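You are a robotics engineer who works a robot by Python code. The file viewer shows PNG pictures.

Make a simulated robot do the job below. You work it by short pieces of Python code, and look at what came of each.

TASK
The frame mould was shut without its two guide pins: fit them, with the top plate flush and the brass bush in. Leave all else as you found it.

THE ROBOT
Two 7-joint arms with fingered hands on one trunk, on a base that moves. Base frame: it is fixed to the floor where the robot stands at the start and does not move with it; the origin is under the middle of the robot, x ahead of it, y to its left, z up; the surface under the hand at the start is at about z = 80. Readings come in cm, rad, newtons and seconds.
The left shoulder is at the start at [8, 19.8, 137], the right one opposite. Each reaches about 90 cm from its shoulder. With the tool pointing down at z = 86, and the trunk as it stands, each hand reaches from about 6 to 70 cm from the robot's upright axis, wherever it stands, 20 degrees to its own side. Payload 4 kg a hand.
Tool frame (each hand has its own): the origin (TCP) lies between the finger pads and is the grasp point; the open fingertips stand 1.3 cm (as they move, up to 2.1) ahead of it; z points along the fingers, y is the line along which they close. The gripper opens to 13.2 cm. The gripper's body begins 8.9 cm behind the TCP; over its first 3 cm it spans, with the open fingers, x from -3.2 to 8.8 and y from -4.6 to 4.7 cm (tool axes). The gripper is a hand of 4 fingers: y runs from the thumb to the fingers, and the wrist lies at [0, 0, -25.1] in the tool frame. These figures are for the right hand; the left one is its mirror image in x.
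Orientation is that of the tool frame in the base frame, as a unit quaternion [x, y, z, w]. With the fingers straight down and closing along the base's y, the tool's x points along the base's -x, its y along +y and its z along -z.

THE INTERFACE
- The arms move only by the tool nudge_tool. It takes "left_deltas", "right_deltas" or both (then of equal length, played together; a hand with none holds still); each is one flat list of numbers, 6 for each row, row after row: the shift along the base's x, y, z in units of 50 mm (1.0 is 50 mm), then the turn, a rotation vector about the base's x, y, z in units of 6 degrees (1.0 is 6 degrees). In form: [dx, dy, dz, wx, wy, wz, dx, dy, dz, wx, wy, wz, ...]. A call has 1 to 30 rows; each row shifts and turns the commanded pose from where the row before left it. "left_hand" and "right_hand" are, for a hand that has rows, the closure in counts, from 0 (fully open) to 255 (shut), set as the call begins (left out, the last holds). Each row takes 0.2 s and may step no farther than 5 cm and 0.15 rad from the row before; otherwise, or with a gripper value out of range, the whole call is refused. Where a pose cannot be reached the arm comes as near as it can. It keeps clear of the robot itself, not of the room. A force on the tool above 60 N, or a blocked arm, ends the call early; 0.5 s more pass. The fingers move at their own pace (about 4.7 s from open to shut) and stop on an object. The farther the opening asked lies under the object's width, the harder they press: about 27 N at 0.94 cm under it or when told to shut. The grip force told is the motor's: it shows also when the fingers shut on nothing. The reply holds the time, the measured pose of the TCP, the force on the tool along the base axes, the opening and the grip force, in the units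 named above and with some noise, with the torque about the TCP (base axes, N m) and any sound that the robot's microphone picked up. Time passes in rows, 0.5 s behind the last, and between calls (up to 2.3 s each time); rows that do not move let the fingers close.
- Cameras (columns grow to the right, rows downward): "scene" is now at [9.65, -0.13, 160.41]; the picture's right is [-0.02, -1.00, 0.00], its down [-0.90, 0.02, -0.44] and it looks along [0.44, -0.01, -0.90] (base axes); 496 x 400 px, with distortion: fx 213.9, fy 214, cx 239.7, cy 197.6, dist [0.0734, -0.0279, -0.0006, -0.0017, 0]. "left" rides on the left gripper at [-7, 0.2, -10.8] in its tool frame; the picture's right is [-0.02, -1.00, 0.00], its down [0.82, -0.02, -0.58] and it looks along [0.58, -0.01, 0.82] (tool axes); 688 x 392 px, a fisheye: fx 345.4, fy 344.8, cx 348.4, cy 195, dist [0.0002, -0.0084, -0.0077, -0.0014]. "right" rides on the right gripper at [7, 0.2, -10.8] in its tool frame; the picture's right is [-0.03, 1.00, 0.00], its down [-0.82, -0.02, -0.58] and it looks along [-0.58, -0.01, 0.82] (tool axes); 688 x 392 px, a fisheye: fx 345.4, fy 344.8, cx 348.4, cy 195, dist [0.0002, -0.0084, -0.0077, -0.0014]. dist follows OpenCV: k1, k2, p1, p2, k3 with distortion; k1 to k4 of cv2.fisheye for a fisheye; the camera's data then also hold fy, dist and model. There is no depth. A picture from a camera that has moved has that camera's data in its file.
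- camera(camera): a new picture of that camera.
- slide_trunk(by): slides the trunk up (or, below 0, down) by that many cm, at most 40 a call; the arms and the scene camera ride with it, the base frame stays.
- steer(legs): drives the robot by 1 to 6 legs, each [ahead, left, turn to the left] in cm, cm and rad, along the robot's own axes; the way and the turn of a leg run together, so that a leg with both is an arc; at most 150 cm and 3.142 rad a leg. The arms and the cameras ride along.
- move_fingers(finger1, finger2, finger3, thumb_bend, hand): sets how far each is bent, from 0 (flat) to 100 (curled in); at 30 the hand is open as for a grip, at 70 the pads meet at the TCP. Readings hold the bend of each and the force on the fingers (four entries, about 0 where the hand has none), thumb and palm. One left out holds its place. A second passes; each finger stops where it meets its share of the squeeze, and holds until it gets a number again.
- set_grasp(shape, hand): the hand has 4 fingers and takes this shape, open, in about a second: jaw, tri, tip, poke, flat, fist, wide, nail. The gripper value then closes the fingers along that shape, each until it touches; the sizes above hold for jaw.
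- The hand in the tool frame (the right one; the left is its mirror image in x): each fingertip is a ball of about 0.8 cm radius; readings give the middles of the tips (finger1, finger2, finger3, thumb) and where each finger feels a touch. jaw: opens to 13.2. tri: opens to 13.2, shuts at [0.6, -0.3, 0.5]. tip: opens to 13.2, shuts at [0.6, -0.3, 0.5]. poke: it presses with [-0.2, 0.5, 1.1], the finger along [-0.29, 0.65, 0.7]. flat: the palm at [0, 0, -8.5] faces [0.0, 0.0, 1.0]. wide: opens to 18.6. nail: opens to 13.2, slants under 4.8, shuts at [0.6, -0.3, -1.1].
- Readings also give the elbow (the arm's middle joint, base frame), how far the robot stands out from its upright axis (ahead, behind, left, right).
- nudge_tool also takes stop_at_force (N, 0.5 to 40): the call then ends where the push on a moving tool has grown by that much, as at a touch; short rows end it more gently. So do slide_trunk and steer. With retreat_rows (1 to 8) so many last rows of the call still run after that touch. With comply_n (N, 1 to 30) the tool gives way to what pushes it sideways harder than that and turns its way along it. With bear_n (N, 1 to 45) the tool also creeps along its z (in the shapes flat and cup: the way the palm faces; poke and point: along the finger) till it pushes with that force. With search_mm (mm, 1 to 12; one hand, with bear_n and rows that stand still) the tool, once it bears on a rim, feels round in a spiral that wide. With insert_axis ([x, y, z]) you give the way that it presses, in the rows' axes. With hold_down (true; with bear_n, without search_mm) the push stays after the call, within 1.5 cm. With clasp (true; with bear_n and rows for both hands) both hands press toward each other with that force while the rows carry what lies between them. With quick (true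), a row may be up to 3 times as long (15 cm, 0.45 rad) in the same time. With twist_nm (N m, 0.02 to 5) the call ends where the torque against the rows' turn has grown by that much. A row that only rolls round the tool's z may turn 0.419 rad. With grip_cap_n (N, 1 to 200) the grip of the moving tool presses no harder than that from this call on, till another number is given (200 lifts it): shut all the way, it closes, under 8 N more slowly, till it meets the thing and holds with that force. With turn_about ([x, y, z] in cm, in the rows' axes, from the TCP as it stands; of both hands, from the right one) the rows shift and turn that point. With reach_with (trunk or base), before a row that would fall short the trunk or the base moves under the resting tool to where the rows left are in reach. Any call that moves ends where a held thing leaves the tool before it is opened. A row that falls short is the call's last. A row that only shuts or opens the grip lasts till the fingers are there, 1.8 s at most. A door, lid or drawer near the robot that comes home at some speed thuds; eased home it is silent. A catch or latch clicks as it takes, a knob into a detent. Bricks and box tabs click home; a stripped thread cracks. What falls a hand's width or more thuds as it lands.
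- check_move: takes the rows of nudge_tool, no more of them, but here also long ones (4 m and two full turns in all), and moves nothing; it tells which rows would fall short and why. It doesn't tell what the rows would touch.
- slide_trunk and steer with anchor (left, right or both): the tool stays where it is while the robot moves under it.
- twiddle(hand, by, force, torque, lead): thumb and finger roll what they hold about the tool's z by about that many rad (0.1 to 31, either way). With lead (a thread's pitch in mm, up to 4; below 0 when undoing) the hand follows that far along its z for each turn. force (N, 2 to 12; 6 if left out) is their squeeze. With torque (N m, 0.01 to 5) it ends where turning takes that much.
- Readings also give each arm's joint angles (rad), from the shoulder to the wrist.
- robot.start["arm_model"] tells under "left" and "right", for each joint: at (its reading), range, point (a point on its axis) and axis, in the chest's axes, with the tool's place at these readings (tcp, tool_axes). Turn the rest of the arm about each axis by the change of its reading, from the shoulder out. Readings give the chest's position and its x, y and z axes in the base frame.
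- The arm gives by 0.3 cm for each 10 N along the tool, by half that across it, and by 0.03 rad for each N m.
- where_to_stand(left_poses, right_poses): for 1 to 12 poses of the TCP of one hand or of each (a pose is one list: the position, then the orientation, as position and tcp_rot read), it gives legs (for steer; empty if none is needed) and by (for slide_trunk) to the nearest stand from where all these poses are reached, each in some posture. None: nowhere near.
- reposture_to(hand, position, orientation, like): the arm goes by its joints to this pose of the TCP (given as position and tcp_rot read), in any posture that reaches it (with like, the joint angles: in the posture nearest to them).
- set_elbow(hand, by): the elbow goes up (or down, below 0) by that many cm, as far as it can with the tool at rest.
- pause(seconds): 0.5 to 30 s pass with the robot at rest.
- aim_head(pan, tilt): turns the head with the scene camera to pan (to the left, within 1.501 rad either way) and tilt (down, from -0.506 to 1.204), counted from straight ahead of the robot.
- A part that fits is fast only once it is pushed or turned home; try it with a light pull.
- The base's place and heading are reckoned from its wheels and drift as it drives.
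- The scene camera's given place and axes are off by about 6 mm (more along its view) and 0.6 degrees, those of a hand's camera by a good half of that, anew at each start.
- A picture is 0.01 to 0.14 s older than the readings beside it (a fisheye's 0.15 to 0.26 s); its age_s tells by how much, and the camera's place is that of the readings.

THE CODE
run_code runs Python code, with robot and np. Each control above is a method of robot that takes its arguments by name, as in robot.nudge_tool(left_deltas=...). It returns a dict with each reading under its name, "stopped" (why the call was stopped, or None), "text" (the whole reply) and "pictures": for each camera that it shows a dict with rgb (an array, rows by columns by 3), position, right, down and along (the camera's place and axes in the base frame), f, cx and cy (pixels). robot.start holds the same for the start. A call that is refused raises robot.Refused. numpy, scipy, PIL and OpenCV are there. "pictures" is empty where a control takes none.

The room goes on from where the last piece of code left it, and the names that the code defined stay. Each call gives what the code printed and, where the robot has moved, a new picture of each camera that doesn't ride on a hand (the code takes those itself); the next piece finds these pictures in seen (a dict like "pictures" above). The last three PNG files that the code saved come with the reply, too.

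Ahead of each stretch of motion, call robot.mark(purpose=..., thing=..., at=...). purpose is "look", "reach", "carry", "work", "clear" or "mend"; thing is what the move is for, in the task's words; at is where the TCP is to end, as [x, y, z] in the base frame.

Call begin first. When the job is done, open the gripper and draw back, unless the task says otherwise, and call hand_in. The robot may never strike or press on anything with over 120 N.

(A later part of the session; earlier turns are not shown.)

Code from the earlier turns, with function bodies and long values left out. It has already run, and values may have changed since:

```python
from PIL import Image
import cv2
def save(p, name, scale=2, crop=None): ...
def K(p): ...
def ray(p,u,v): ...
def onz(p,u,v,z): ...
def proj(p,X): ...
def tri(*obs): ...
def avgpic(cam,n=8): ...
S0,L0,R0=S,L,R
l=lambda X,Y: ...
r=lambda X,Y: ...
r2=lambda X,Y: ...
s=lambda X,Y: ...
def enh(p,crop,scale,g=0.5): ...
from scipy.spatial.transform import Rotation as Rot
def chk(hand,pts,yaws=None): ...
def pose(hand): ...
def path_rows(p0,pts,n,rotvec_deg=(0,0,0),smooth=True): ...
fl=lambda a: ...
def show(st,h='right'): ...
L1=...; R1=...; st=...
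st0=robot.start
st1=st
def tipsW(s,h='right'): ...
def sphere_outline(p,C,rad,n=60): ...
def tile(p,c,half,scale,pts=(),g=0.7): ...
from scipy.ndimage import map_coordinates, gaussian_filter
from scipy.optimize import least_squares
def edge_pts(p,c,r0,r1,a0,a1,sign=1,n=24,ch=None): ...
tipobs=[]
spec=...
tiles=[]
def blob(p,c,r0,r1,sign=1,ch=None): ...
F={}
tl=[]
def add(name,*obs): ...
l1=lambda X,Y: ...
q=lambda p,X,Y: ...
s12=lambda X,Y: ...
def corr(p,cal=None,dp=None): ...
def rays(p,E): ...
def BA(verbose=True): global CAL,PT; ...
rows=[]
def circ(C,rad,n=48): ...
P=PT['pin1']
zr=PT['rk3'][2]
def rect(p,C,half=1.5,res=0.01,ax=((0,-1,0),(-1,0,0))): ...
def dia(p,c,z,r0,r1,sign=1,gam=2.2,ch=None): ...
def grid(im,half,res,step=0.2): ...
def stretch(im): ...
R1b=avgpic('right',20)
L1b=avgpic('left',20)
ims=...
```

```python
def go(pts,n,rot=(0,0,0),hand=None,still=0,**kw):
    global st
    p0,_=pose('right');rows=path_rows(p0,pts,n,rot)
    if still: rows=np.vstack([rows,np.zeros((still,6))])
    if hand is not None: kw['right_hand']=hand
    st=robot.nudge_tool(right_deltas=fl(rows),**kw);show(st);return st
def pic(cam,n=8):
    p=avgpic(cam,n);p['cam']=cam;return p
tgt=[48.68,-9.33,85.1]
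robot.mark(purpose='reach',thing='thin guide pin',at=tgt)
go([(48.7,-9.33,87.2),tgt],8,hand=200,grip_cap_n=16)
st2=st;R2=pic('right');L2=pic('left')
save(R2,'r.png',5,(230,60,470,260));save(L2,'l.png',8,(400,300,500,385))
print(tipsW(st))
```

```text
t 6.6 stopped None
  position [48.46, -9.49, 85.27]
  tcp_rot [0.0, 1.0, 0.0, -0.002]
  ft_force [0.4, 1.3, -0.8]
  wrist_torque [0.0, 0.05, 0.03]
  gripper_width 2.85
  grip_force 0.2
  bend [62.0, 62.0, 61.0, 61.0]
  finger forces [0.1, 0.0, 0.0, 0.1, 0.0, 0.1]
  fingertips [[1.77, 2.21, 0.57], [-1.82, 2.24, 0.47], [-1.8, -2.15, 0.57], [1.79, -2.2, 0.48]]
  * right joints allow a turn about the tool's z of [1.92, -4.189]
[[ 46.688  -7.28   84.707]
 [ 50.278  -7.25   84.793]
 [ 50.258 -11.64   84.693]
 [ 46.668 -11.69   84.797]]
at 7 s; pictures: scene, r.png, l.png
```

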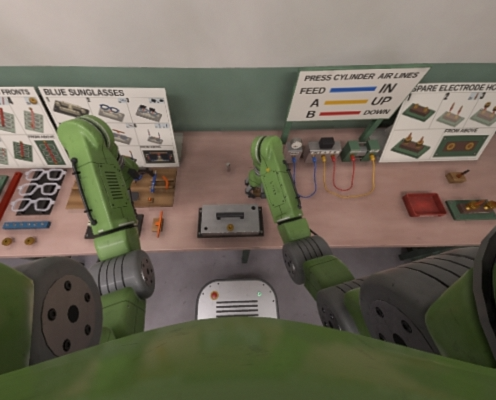

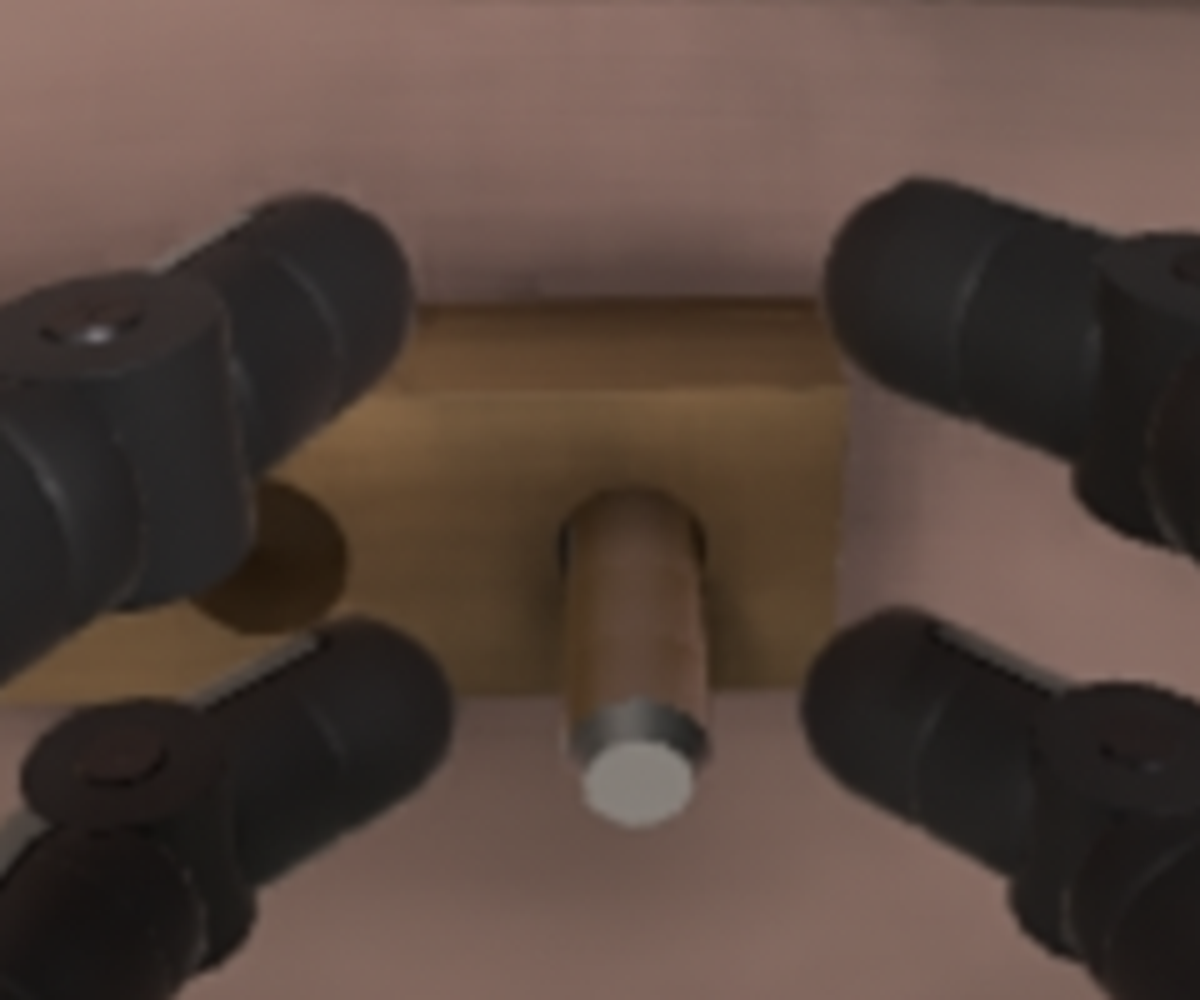

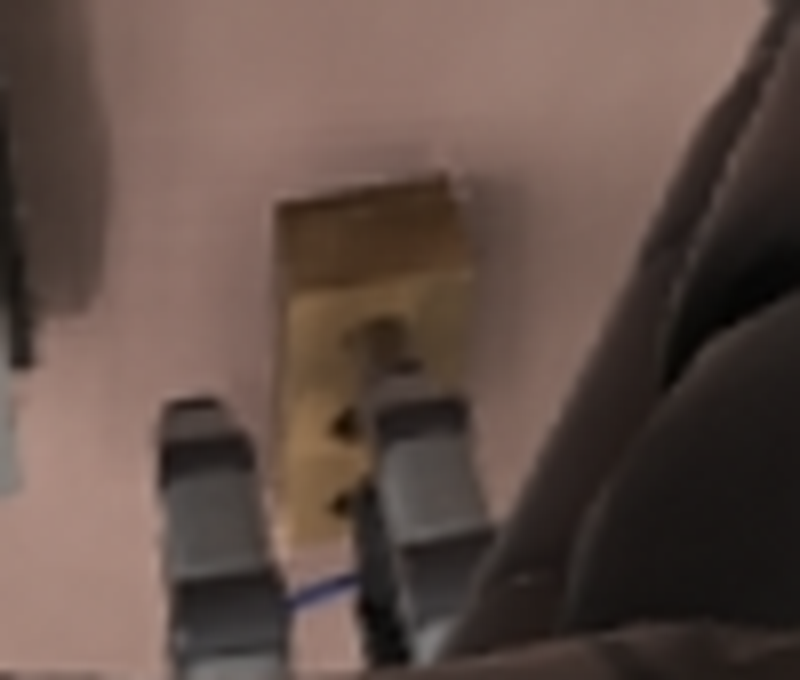

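```python
z5=lambda p,X,Y:(p,230+X/5-.5,60+Y/5-.5)
c,E=blob(R2,z5(R2,638,784)[1:],6,13,-1,(0,1,0));F['pin1'].append((R2,c))
add('rkA',z5(R2,848,383));add('rkB',z5(R2,836,688))
W=tipsW(st2);tl=[]
for i,(X,Y,a0,a1) in enumerate(((935,288,175,250),(900,705,125,175),(355,714,290,410),(300,302,285,355))):
    c=z5(R2,X,Y)[1:];E=edge_pts(R2,c,14,26,a0,a1,ch=(1,0,0))
    if i==1:E=np.vstack([E[::2],edge_pts(R2,c,14,26,190,255,ch=(1,0,0),n=12)])
    tipobs.append((R2,'right',W[i],E))
BA()
p=corr(R2);P=PT['pin1']
Image.fromarray(tile(p,(350,165),85,6,[np.vstack([sphere_outline(p,C,.8) for C in W]),np.vstack([proj(p,circ(P,.43)),proj(p,circ(P-[0,0,.45],.6)),proj(p,circ([P[0],P[1],82],.7))]),np.vstack([t[3] for t in tipobs[-4:]])])).save('a.png')
print('pin from this view',onz(p,*F['pin1'][-1][1],P[2]),'pair',W[1:3].mean(0))
```

```text
right [-0.279  0.323  0.488] [-0.032  0.362  0.103]
left [-0.265  0.004 -0.31 ] [0.129 0.18  0.145]
scene [ 0.272 -0.169  0.526] [-0.214  0.545  0.195]
rad 0.7944588051546705 cost 98.55856882639863
big [41.814 -6.887 84.779] [0.3, 1.5, 0.8, 0.1]
small [34.174 10.784 84.883] [1.9, 0.9, 0.4, 0.1]
rk3 [ 50.445 -16.682  82.021] [0.8, 1.1, 0.2]
pin1 [50.48  -9.304 85.543] [1.0, 1.0, 1.1, 0.7]
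rkA [48.737 -7.319 82.104] [0.6, 1.4, 0.2, 0.6]
rkB [52.079 -7.29  82.118] [1.3, 1.2, 0.3, 0.7]
rkC [48.766 -7.278 79.94 ] [0.5, 1.1, 0.6]
rkD [ 48.793 -18.452  81.974] [0.5, 0.9]
smudge [63.464 -7.076 79.638] [0.7, 1.0, 0.5]
[0.8, 0.79, 0.74, 0.81, 0.85, 0.89, 0.82, 0.72, 0.82, 0.79, 0.81, 0.79, 0.67, 0.73, 0.83, 0.83]
pin from this view [50.446 -9.305 85.543] pair [50.268 -9.445 84.743]
at 7 s; pictures: a.png
```

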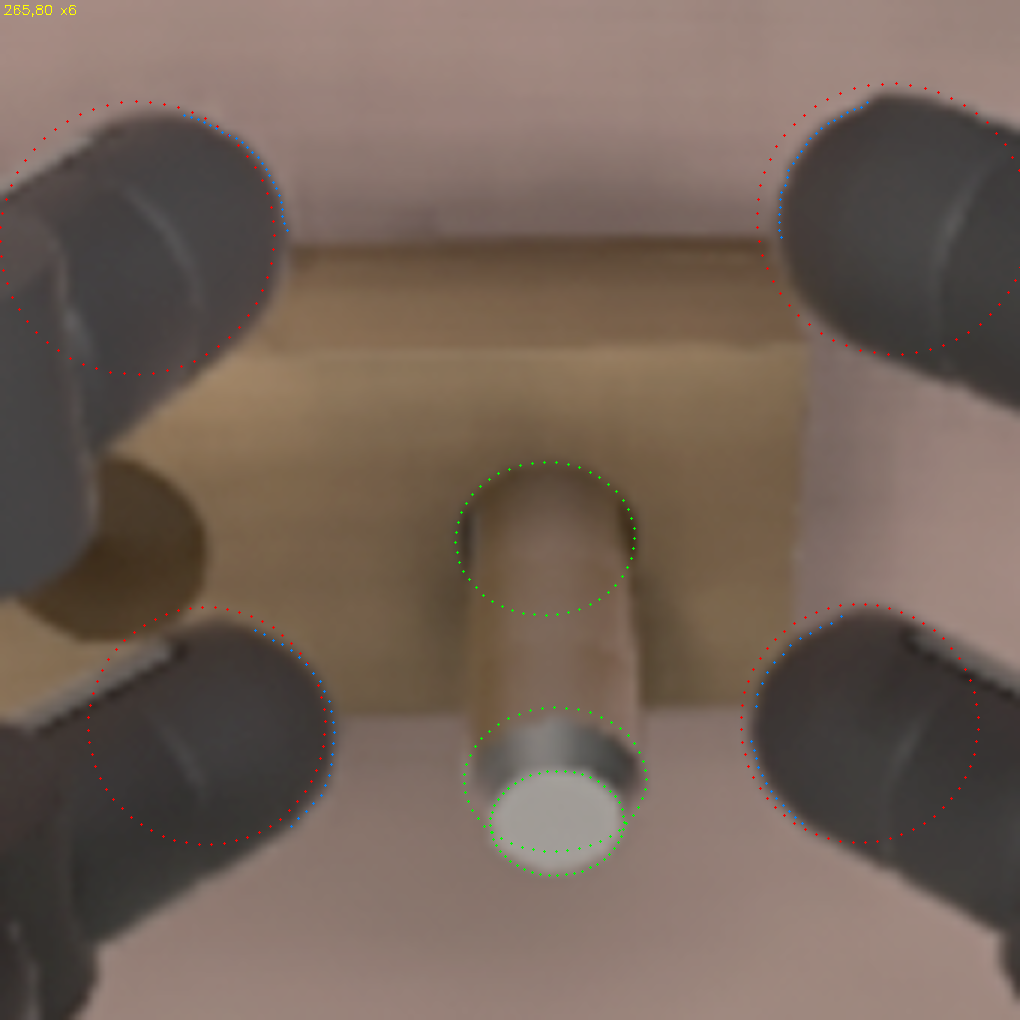

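```python
def camM(p): return np.stack([p['right'],p['down'],p['along']],1)
for p,s_ in ((R0,st0),(R1,st1),(R2,st2)):
    Rt=Rot.from_quat(s_['right_tcp_rot']);print(Rt.inv().apply(p['position']-np.array(s_['right_position'])))
robot.mark(purpose='reach',thing='thin guide pin',at=[48.64,-9.41,85.12])
st=robot.nudge_tool(right_deltas=fl([[.18/5,.08/5,-.15/5,0,0,0]]));show(st)
R3=pic('right',4);p=corr(R3)
c,E=blob(R3,proj(p,PT['pin1'])[0],6,13,-1,(0,1,0));Pn=onz(p,*c,PT['pin1'][2]);W=tipsW(st);off=Pn-W[1:3].mean(0);print(c,Pn,off)
if abs(off[0])<.12 and abs(off[1])<.2:
    st=robot.move_fingers(finger2=72,finger3=72,hand='right');print(st['text'])
R4=pic('right',6);save(R4,'r.png',5,(230,60,470,260))
```

```text
[  7.01   0.15 -10.98]
[  7.112   0.15  -10.836]
[  6.913   0.27  -10.832]
t 7.3 stopped None
  position [48.76, -9.3, 85.0]
  tcp_rot [0.0, 1.0, 0.0, -0.002]
  ft_force [0.5, 0.4, 0.3]
  wrist_torque [0.0, -0.03, -0.03]
  gripper_width 2.85
  grip_force 0.0
  bend [62.0, 62.0, 61.0, 61.0]
  finger forces [0.0, 0.0, 0.1, 0.0, 0.1, 0.0]
  fingertips [[1.77, 2.21, 0.57], [-1.82, 2.24, 0.47], [-1.8, -2.15, 0.57], [1.79, -2.2, 0.48]]
  * right joints allow a turn about the tool's z of [1.92, -4.189]
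[357.079 218.732] [50.424 -9.257 85.543] [-0.143 -0.002  1.07 ]
at 7 s; pictures: scene, r.png
```

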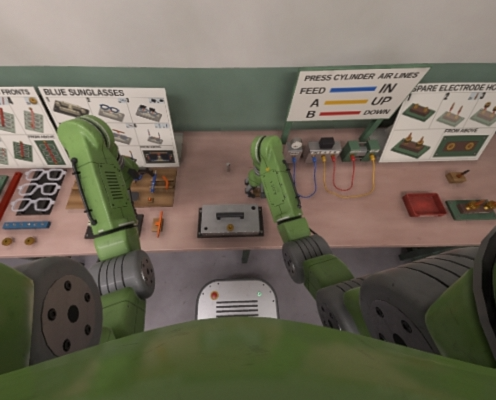

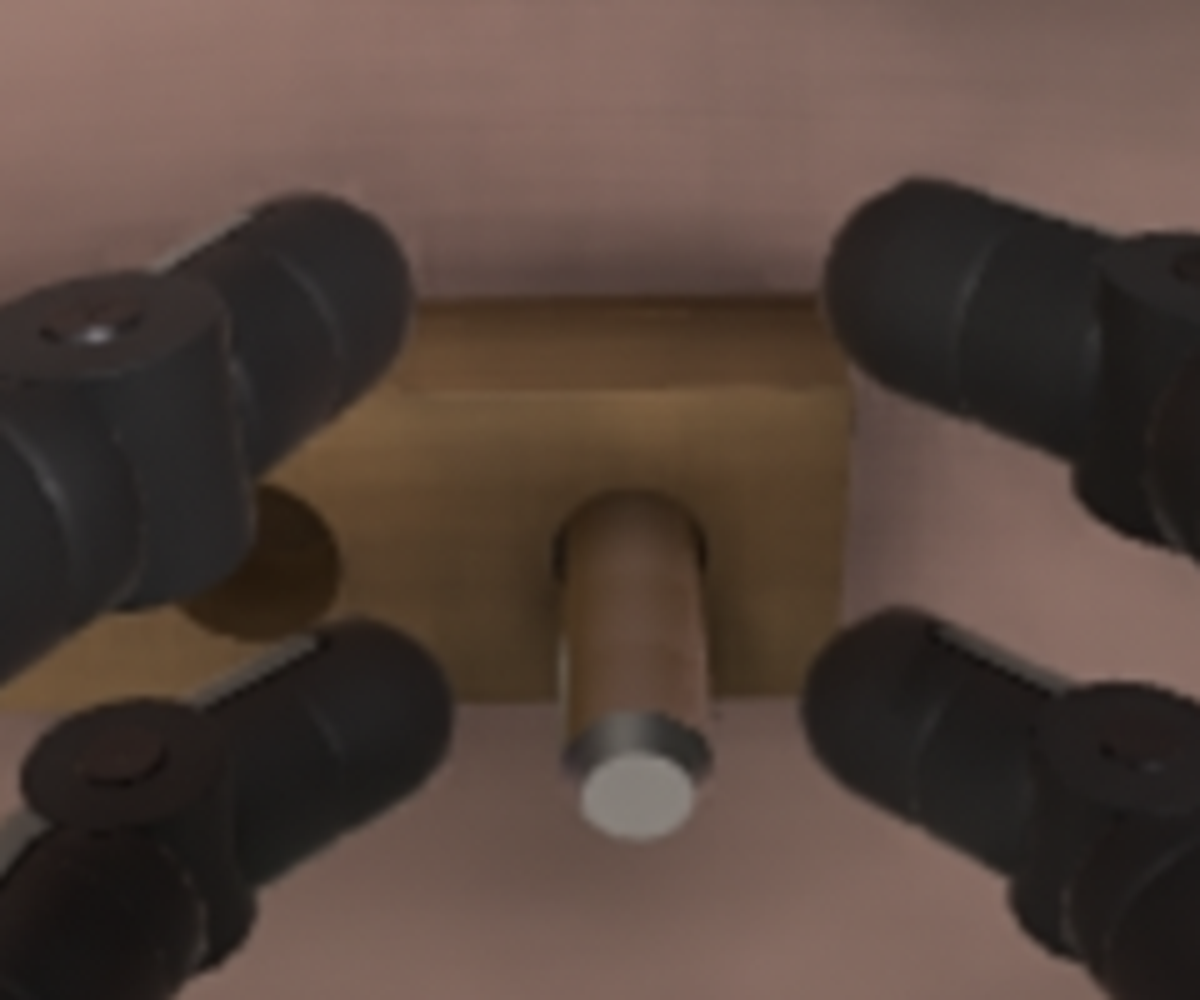

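```python
Mct=Rot.from_quat(st0['right_tcp_rot']).inv().as_matrix()@camM(R0)
def tcp_of(p):
    Rt=Rot.from_matrix(camM(p)@Mct.T);return p['position']-Rt.apply([7.01,.19,-10.85]),Rt
T,Rt=tcp_of(R4);pair=T+Rt.apply([-1.8,0.08,.5]);print(T,Rt.as_quat(),pair,Pn-pair)
for i in range(3):print(robot.camera(camera='right')['pictures']['right']['position'])
if abs((Pn-pair)[0])<.12:
    st=robot.move_fingers(finger2=72,finger3=72,hand='right');print(st['text'])
R5=pic('right',6);save(R5,'r.png',5,(230,60,470,260))
```

```text
[48.66  -9.336 84.987] [ 0.001  1.     0.002 -0.001] [50.459 -9.257 84.484] [-0.035 -0.     1.06 ]
[41.67 -9.17 95.85]
[41.67 -9.17 95.85]
[41.67 -9.17 95.85]
time_s: 8.4
left_position: [42.91, 30.89, 97.18]
left_tcp_rot: [-0.629, 0.777, 0.002, 0.001]
left_ft_force: [-0.7, -0.4, 0.0]
left_mean force: [-0.1, 0.05, 0.1]
left_wrist_torque: [0.0, 0.03, 0.03]
left_gripper_width: 13.21
left_grip_force: 0.0
left_shape: jaw
left_bend: [30.0, 30.0, 30.0, 30.0]
left_finger forces: [0.1, 0.0, 0.0, 0.0, 0.0, 0.0]
left_fingertips: [[-1.77, 7.44, 0.47], [1.76, 7.45, 0.51], [1.84, -7.47, 0.5], [-1.82, -7.42, 0.45]]
left_joint angles: [0.305, -0.485, 1.333, 1.136, 2.053, 2.625, -1.6]
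left_elbow: [14.68, 21.95, 113.4]
right_position: [48.73, -9.29, 85.01]
right_tcp_rot: [0.0, 1.0, 0.0, -0.002]
right_ft_force: [-0.5, -0.8, 1.0]
right_mean force: [0.0, 0.16, 0.13]
right_wrist_torque: [0.02, 0.01, 0.0]
right_gripper_width: 2.93
right_grip_force: 4.1
right_shape: fingers
right_bend: [62.0, 67.0, 68.0, 61.0]
right_finger forces: [0.1, 4.0, 4.0, 0.1, 0.1, 0.0]
right_fingertips: [[1.77, 2.21, 0.57], [-1.8, 1.15, 0.68], [-1.78, -1.3, 0.48], [1.79, -2.2, 0.48]]
right_touch: [-, [-1.88, 0.59, 0.55], [-1.76, -0.65, 0.49], -]
right_joint angles: [-0.25, 0.0, 0.508, 1.292, 2.33, 2.257, 1.009]
right_elbow: [18.55, -17.11, 107.08]
trunk travel left (down, up): [-77.9, 6.1]
robot x, y, heading: [0.03, 0.33, 0.001]
stands out: [54.6, 27.5, 40.4, 28.0]
chest position: [0.25, -0.0, 136.68]
chest axes: [[1.0, 0.0, -0.0018], [0.0, 1.0, -0.0005], [0.0018, 0.0005, 1.0]]
head pan, tilt: [-0.023, 1.119]
at 8 s; pictures: scene, r.png
```

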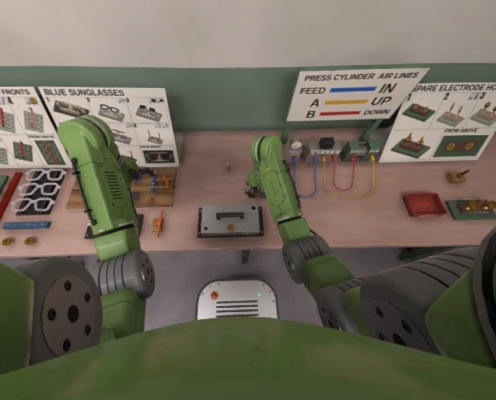

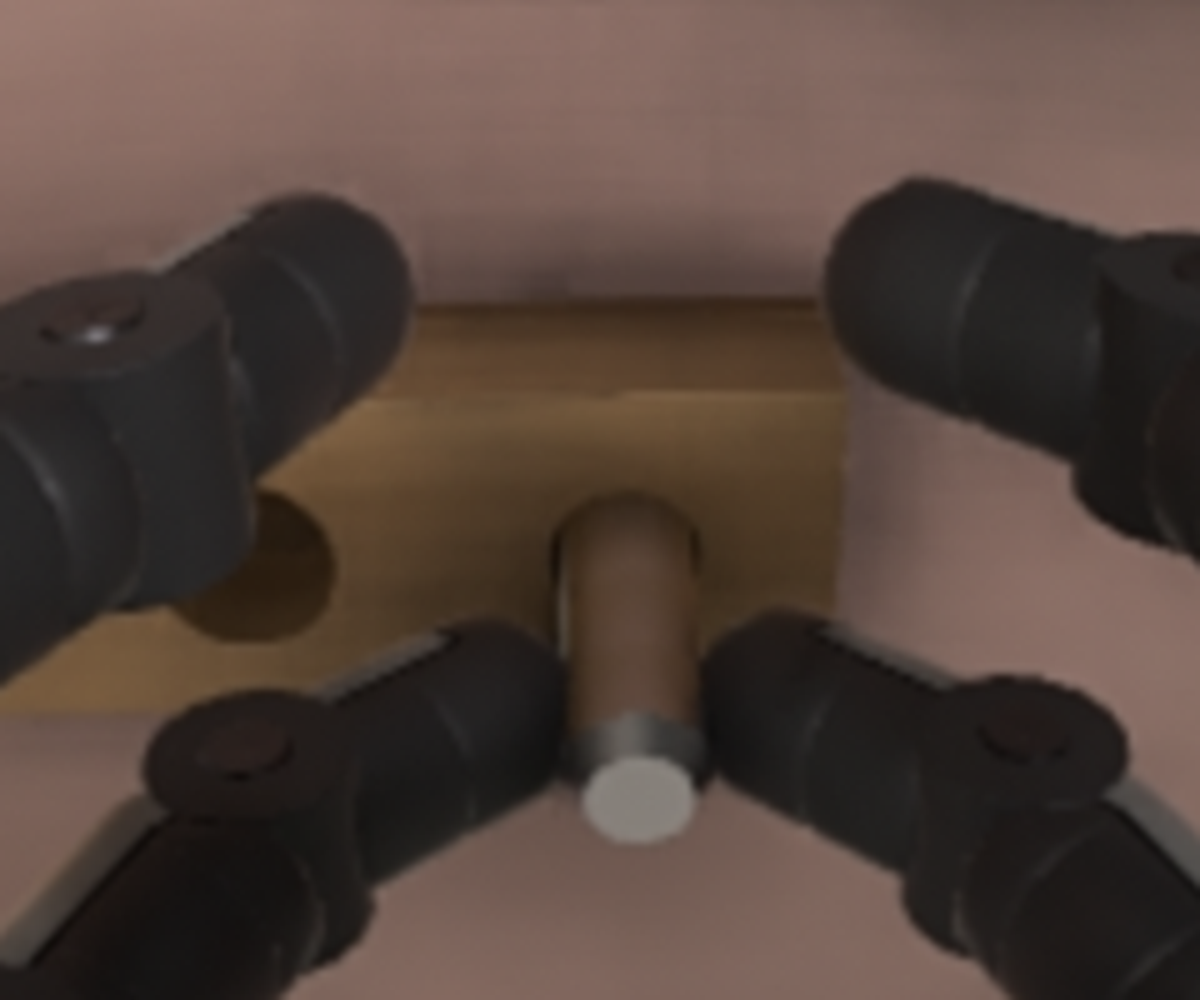

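```python
tgt=[32.4,10.75,91.0]
p0,_=pose('right')
pts=[(p0[0],p0[1],93),(42,1,96),(32.4,10.75,95.5),tgt]
rows=path_rows(p0,pts,20);X=p0+np.cumsum(rows[:,:3]*5,0);print(np.round(X+[1.8,0,-5],1))
c=robot.check_move(right_deltas=fl(rows))['text'];print(c)
if c.startswith('every'):
    robot.mark(purpose='carry',thing='thin guide pin',at=tgt)
    go(pts,20,still=1,grip_cap_n=28);st6=st
    R6=pic('right');L6=pic('left')
    save(R6,'r.png',5,(230,60,470,260));save(L6,'l.png',8,(250,255,390,385))
```

```text
[[50.5 -9.3 80.7]
 [50.5 -9.3 81.7]
 [50.5 -9.3 83. ]
 [50.5 -9.2 84.6]
 [50.2 -8.7 86.3]
 [49.4 -7.6 87.8]
 [48.3 -6.  88.8]
 [47.1 -4.1 89.5]
 [45.8 -2.1 90. ]
 [44.3 -0.1 90.4]
 [42.7  1.8 90.7]
 [41.1  3.7 90.8]
 [39.5  5.4 90.8]
 [37.9  7.  90.7]
 [36.5  8.4 90.4]
 [35.2  9.7 89.9]
 [34.4 10.5 88.9]
 [34.2 10.8 87.7]
 [34.2 10.8 86.7]
 [34.2 10.8 86. ]]
every row is in reach
right fingertips at the last pose, as now bent (base frame): [[30.6, 12.9, 90.5], [34.2, 11.9, 90.4], [34.2, 9.5, 90.5], [30.6, 8.5, 90.5]]
t 12.8 stopped None
  position [32.49, 10.68, 91.08]
  tcp_rot [0.0, 1.0, -0.001, -0.002]
  ft_force [0.6, 0.2, -1.5]
  wrist_torque [-0.01, 0.0, -0.03]
  gripper_width 2.93
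  grip_force 3.5
  bend [62.0, 67.0, 68.0, 61.0]
  finger forces [0.0, 3.9, 3.7, 0.1, 0.1, 0.1]
  fingertips [[1.77, 2.21, 0.57], [-1.8, 1.15, 0.68], [-1.78, -1.3, 0.48], [1.79, -2.2, 0.48]]
  * right_touch [None, [-1.69, 0.59, 0.44], [-1.81, -0.59, 0.61], None]
  * right joints allow a turn about the tool's z of [1.745, -4.712]
at 13 s; pictures: scene, r.png, l.png
```

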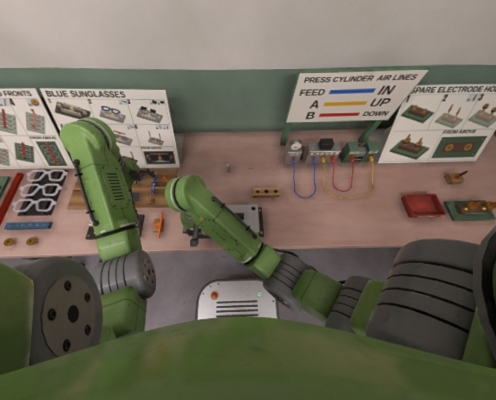

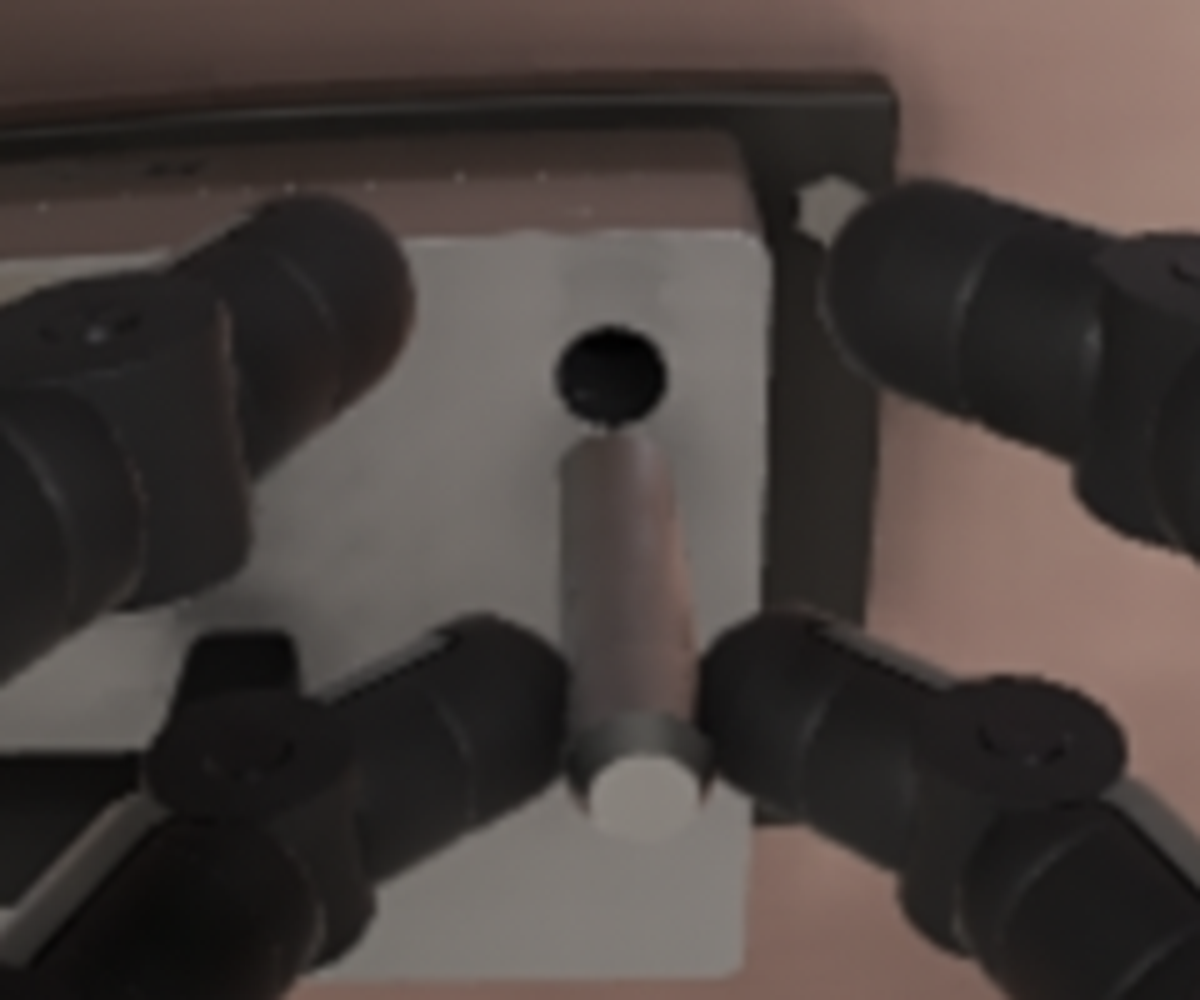

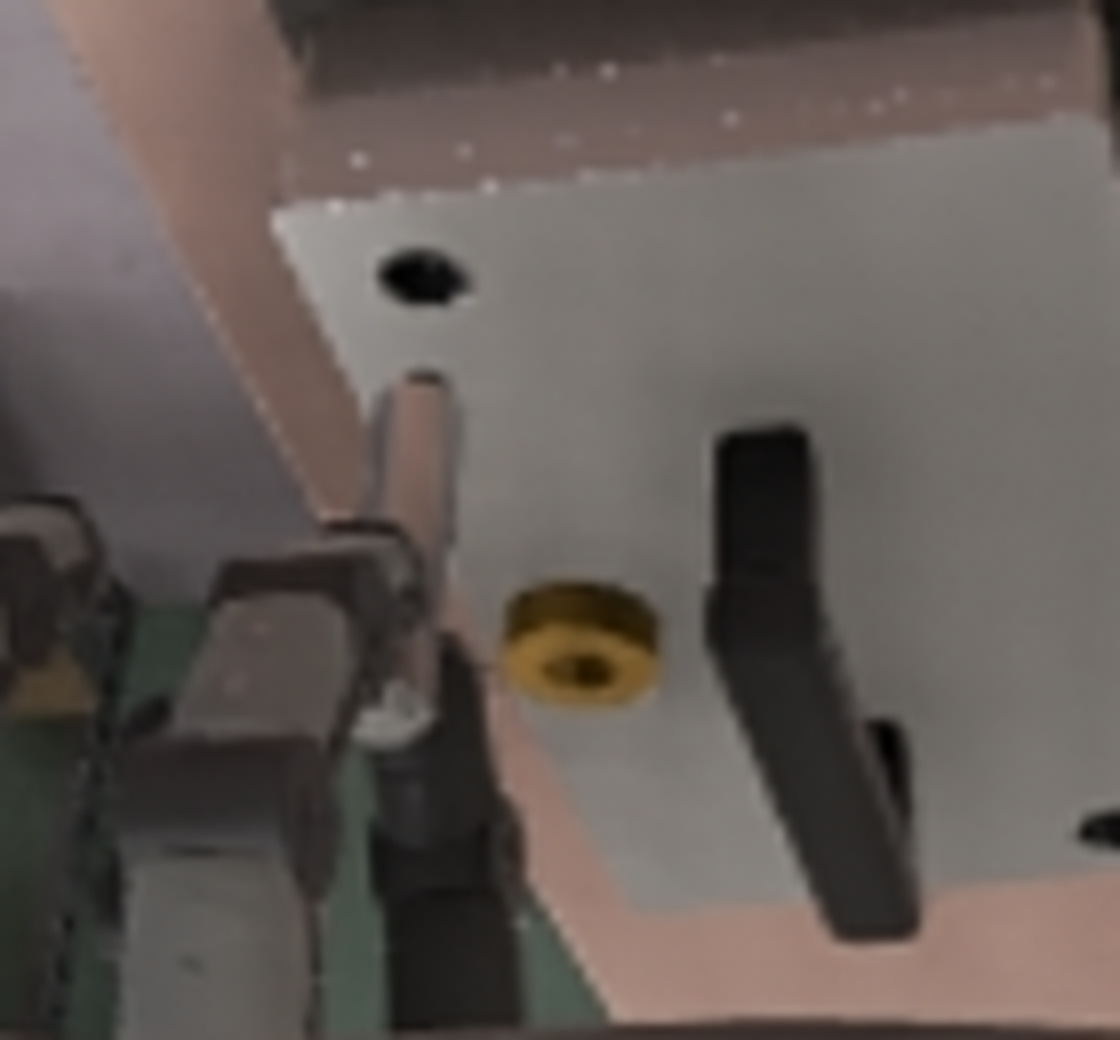

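```python
z8=lambda p,X,Y:(p,250+X/8-.5,255+Y/8-.5)
c,E=blob(R6,z5(R6,611,376)[1:],7,15,1);F['small'].append((R6,c))
c,E=blob(L6,z8(L6,423,277)[1:],2,8,1);F['small'].append((L6,c))
add('top6',z5(R6,644,798),z8(L6,392,727))
tipobs=tipobs[:12]
BA()
print('hole',dia(R6,z5(R6,611,376)[1:],PT['small'][2],7,15,gam=1),dia(R6,z5(R6,611,376)[1:],PT['small'][2],7,15))
def pin_pts(top,bot,rad,ct=.45,cb=.15):
    top=np.array(top);bot=np.array(bot);a=(top-bot)/np.linalg.norm(top-bot)
    u=np.cross(a,[0,1,0]);u/=np.linalg.norm(u);v=np.cross(a,u);t=np.linspace(0,2*np.pi,48,endpoint=False)
    C=lambda c,r_:c+r_*(np.outer(np.cos(t),u)+np.outer(np.sin(t),v))
    return np.vstack([C(top,rad-.17),C(top-a*ct,rad),C(bot+a*cb,rad),C(bot,rad-cb)])
def hull(p,X,step=1.0):
    U=proj(p,X).astype(np.float32);H=cv2.convexHull(U)[:,0];H=np.vstack([H,H[:1]])
    d=np.r_[0,np.cumsum(np.linalg.norm(np.diff(H,axis=0),axis=1))];t=np.arange(0,d[-1],step)
    return np.stack([np.interp(t,d,H[:,0]),np.interp(t,d,H[:,1])],1)
top=PT['top6']
cr,cl=corr(R6),corr(L6)
bot,e=tri((cr,)+z5(R6,614,483)[1:],(cl,)+z8(L6,417,402)[1:]);print('top',top,'lower ring',bot,e,'tcp',tcp_of(R6)[0])
bot=bot-[0,0,.15]
a=tile(cr,(355,175),55,7,[hull(cr,pin_pts(top,bot,.6),2),proj(cr,circ(PT['small'],.63))],g=.8)
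b=tile(cl,(300,315),35,11,[hull(cl,pin_pts(top,bot,.6),1.5),proj(cl,circ(PT['small'],.63,20))],g=.9)
Image.fromarray(np.hstack([a,b])).save('a.png')
```

```text
right [-0.138  0.337  0.529] [-0.06   0.016 -0.085]
left [-0.292  0.016 -0.279] [0.266 0.251 0.204]
scene [ 0.278 -0.139  0.53 ] [-0.196  0.55   0.09 ]
rad 0.8096629907740105 cost 55.86429101125925
big [41.841 -6.893 84.736] [0.6, 1.4, 0.7, 0.1]
small [34.177 10.753 84.734] [1.8, 1.0, 0.5, 0.1, 1.3, 0.3]
rk3 [ 50.497 -16.701  81.979] [1.0, 0.9, 0.2]
pin1 [50.538 -9.273 85.466] [1.1, 0.8, 1.5, 0.8]
rkA [48.79  -7.305 82.006] [0.9, 1.2, 0.2, 0.3]
rkB [52.135 -7.279 82.031] [1.6, 1.1, 0.2, 1.0]
rkC [48.822 -7.282 79.825] [0.8, 1.0, 0.4]
rkD [ 48.835 -18.472  81.954] [0.7, 0.7]
smudge [63.609 -7.086 79.478] [0.6, 0.9, 0.5]
top6 [34.351 10.935 91.73 ] [2.1, 2.1]
[0.78, 0.79, 0.76, 0.82, 0.81, 0.85, 0.85, 0.78, 0.83, 0.81, 0.82, 0.81]
hole (array([34.106, 10.756]), array([1.195, 1.198])) (array([34.105, 10.755]), array([1.252, 1.265]))
top [34.351 10.935 91.73 ] lower ring [34.288 10.742 86.854] [0.04, 0.04] tcp [32.506 10.772 91.102]
at 13 s; pictures: a.png
```

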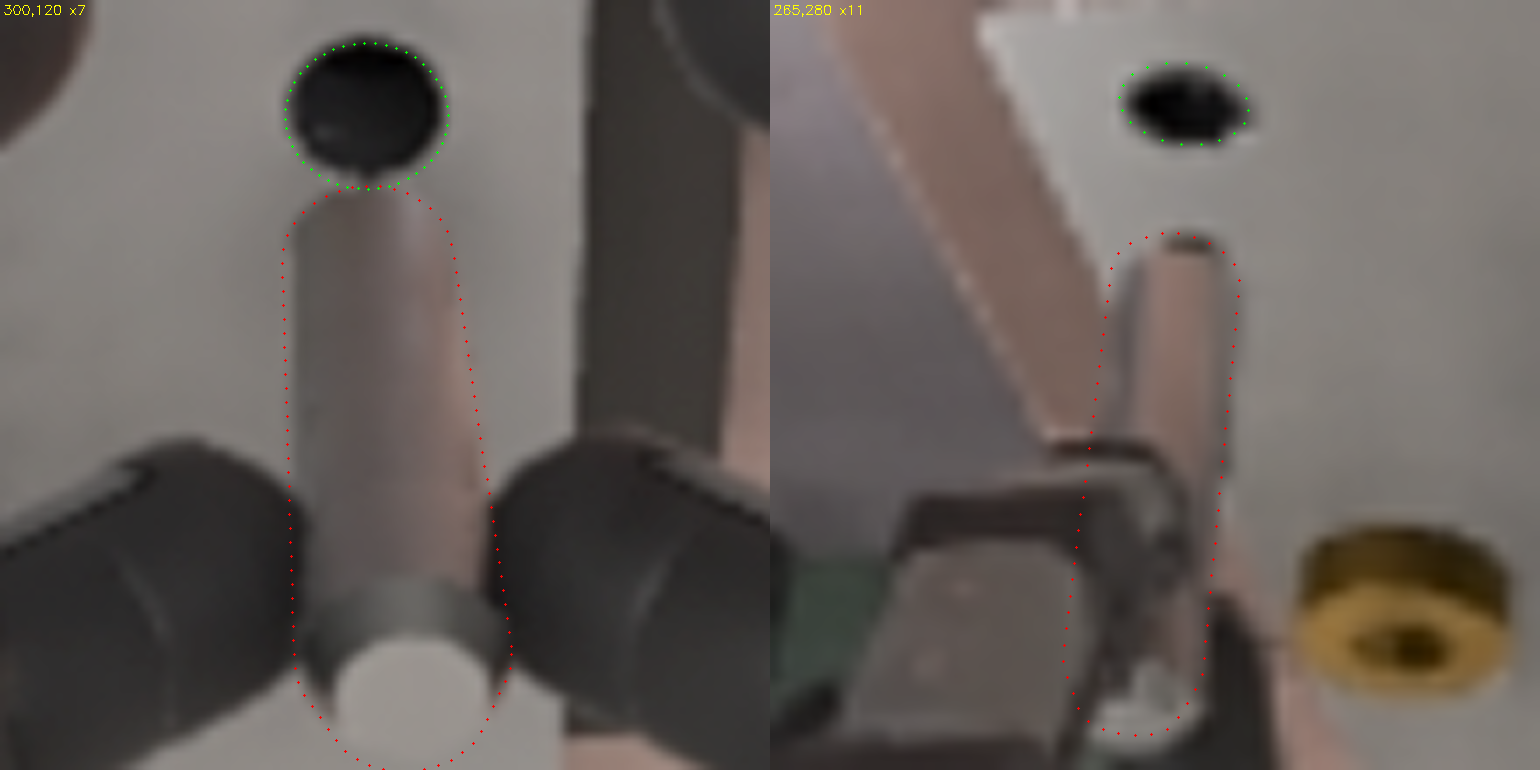

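```python
def step(d,n=1,rot=(0,0,0),still=0,hand=None,**kw):
    global st
    rows=np.tile(np.r_[np.array(d,float)/5,np.array(rot,float)/6]/n,(n,1))
    if still: rows=np.vstack([rows,np.zeros((still,6))])
    if hand is not None: kw['right_hand']=hand
    st=robot.nudge_tool(right_deltas=fl(rows),**kw);show(st);return st
T6,Rt6=tcp_of(R6)
topT=Rt6.inv().apply(np.array([34.33,10.92,91.65])-T6);botT=Rt6.inv().apply(np.array([34.31,10.74,86.68])-T6)
robot.mark(purpose='carry',thing='thin guide pin',at=[32.34,10.6,89.45])
step((-.16,0.01,-1.62),4,(2.1,0,0),still=1,turn_about=[1.8,0,-4.4]);st7=st
R7=pic('right');L7=pic('left')
def over(Rp,Lp,H,rad,hr,cL=None):
    T,Rt=tcp_of(Rp);top=T+Rt.apply(topT);bot=T+Rt.apply(botT);print('tcp',T,'top',top,'bot',bot,'hole',H)
    cr,cl=corr(Rp),corr(Lp)
    a=tile(cr,proj(cr,bot+[0,0,1.5])[0],55,7,[hull(cr,pin_pts(top,bot,rad),3),proj(cr,circ(H,hr,24))],g=.8)
    b=tile(cl,proj(cl,bot+[0,0,1])[0],35,11,[hull(cl,pin_pts(top,bot,rad),2),proj(cl,circ(H,hr,16))],g=.9)
    Image.fromarray(np.hstack([a,b])).save('a.png')
    a=tile(cr,proj(cr,H)[0],24,16,g=.7);b=tile(cl,proj(cl,H)[0],16,24,g=.8)
    Image.fromarray(np.hstack([a,b])).save('b.png')
over(R7,L7,PT['small'],.59,.62)
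```

```text
t 13.9 stopped None
  position [32.28, 10.6, 89.31]
  tcp_rot [0.0, 1.0, 0.017, -0.001]
  ft_force [0.5, -0.1, -1.1]
  wrist_torque [-0.01, -0.03, -0.02]
  gripper_width 2.93
  grip_force 4.2
  bend [62.0, 67.0, 68.0, 61.0]
  finger forces [0.0, 3.9, 3.9, 0.1, 0.0, 0.0]
  fingertips [[1.77, 2.21, 0.57], [-1.8, 1.15, 0.68], [-1.78, -1.3, 0.48], [1.79, -2.2, 0.48]]
  * right_touch [None, [-1.8, 0.6, 0.63], [-1.87, -0.55, 0.62], None]
  * right joints allow a turn about the tool's z of [1.571, -4.712]
tcp [32.326 10.535 89.328] top [34.149 10.664 89.883] bot [34.133 10.679 84.91 ] hole [34.177 10.753 84.734]
at 14 s; pictures: scene, a.png, b.png
```

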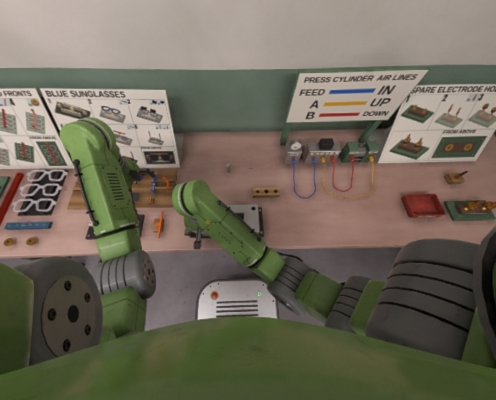

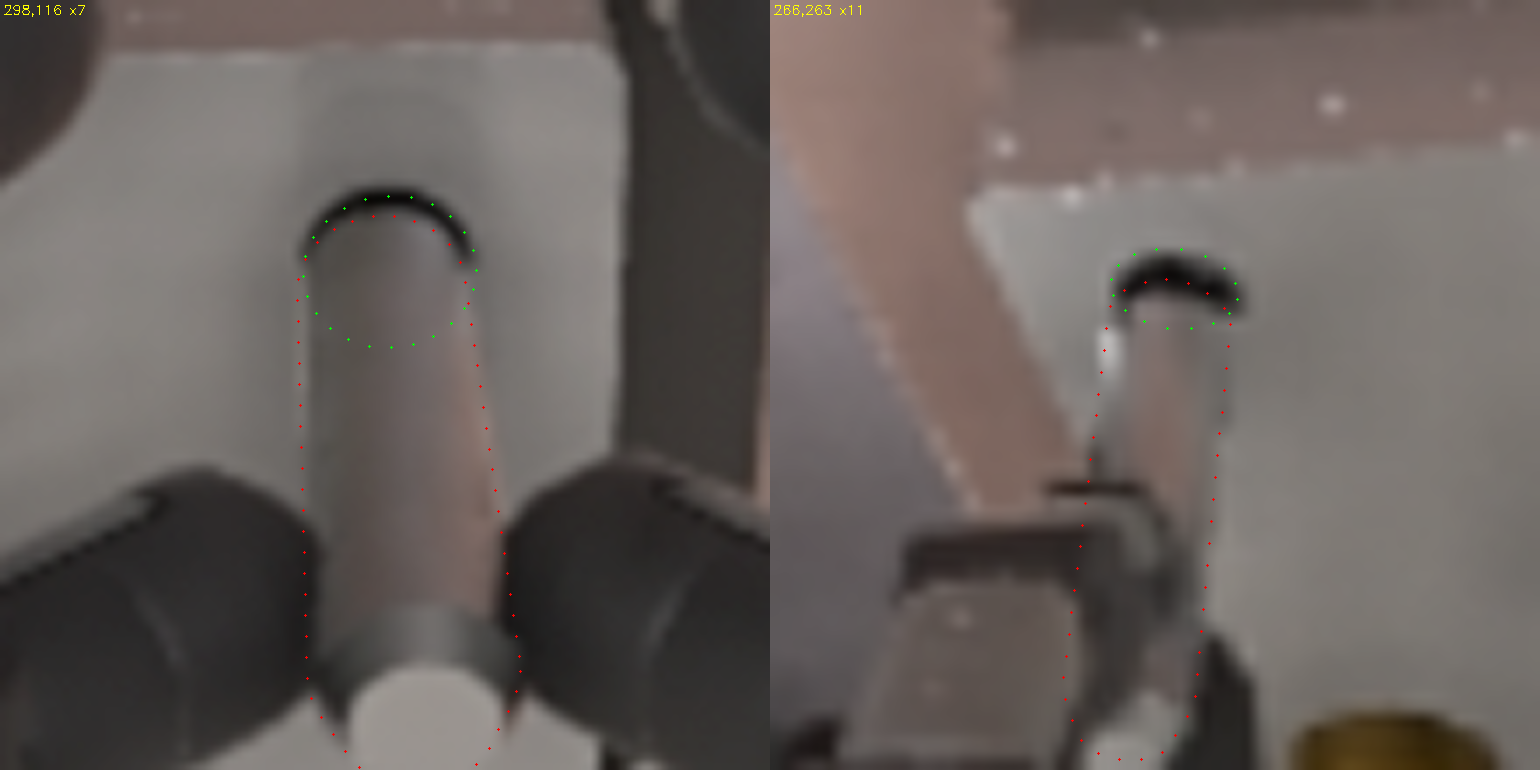

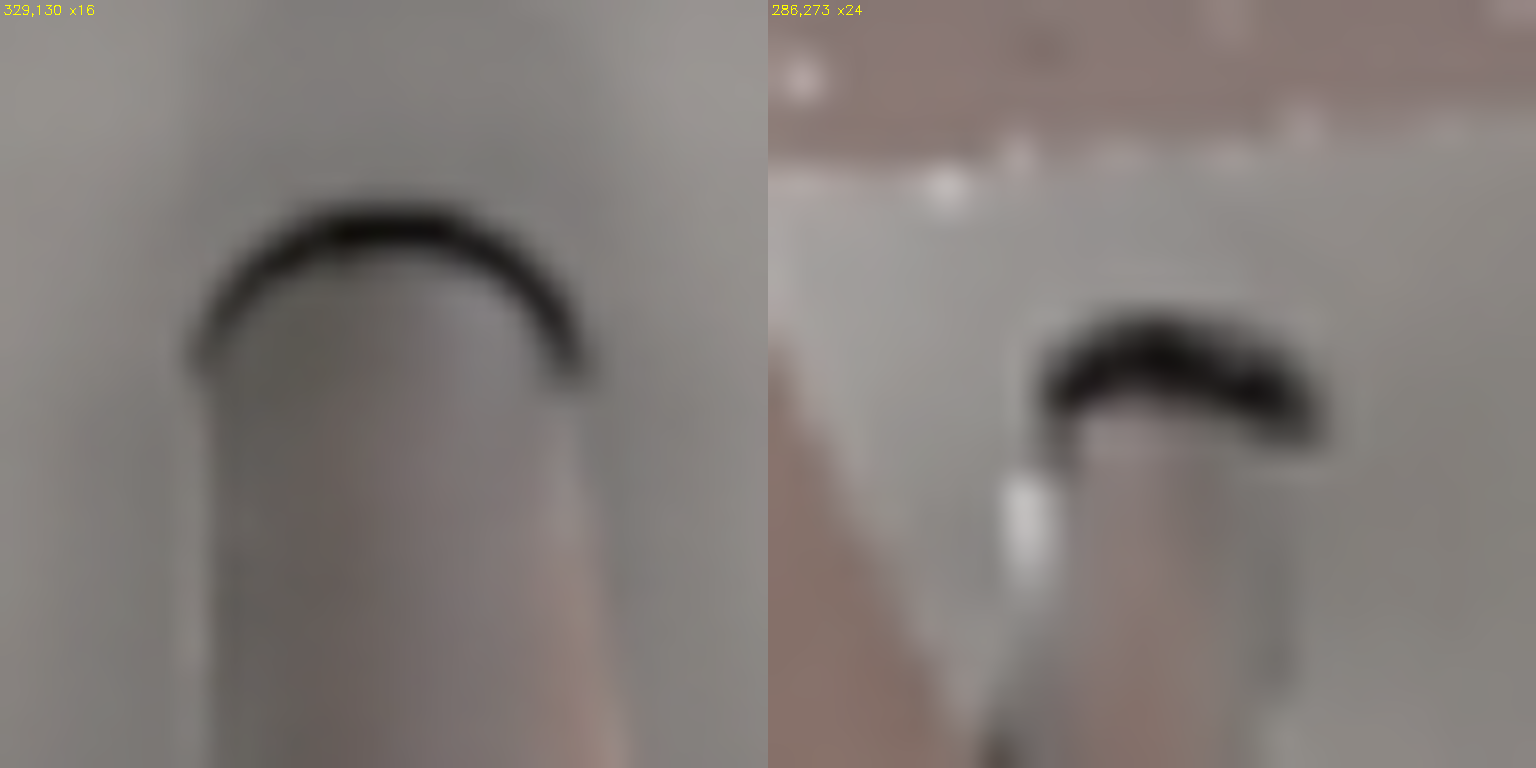

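```python
robot.mark(purpose='carry',thing='thin guide pin',at=[32.32,10.57,86.45])
rows=[[0,0.002,-.15/5,0,0,0]]*3+[[0,0,-.3/5,0,0,0]]*8
st=robot.nudge_tool(right_deltas=fl(rows),stop_at_force=4);show(st)
R8=pic('right');L8=pic('left')
over(R8,L8,PT['small'],.59,.62)
```

```text
t 16.6 stopped None
  position [32.43, 10.59, 86.5]
  tcp_rot [-0.001, 1.0, 0.017, 0.0]
  ft_force [1.1, -0.5, 0.2]
  wrist_torque [-0.02, -0.02, 0.01]
  gripper_width 2.93
  grip_force 4.0
  bend [62.0, 67.0, 68.0, 61.0]
  finger forces [0.1, 4.1, 4.2, 0.0, 0.0, 0.1]
  fingertips [[1.77, 2.21, 0.57], [-1.8, 1.15, 0.68], [-1.78, -1.3, 0.48], [1.79, -2.2, 0.48]]
  * right_touch [None, [-1.83, 0.56, 0.61], [-1.81, -0.64, 0.62], None]
  * right joints allow a turn about the tool's z of [1.396, -4.712]
tcp [32.446 10.611 86.634] top [34.268 10.742 87.191] bot [34.257 10.752 82.218] hole [34.177 10.753 84.734]
at 17 s; pictures: scene, a.png, b.png
```

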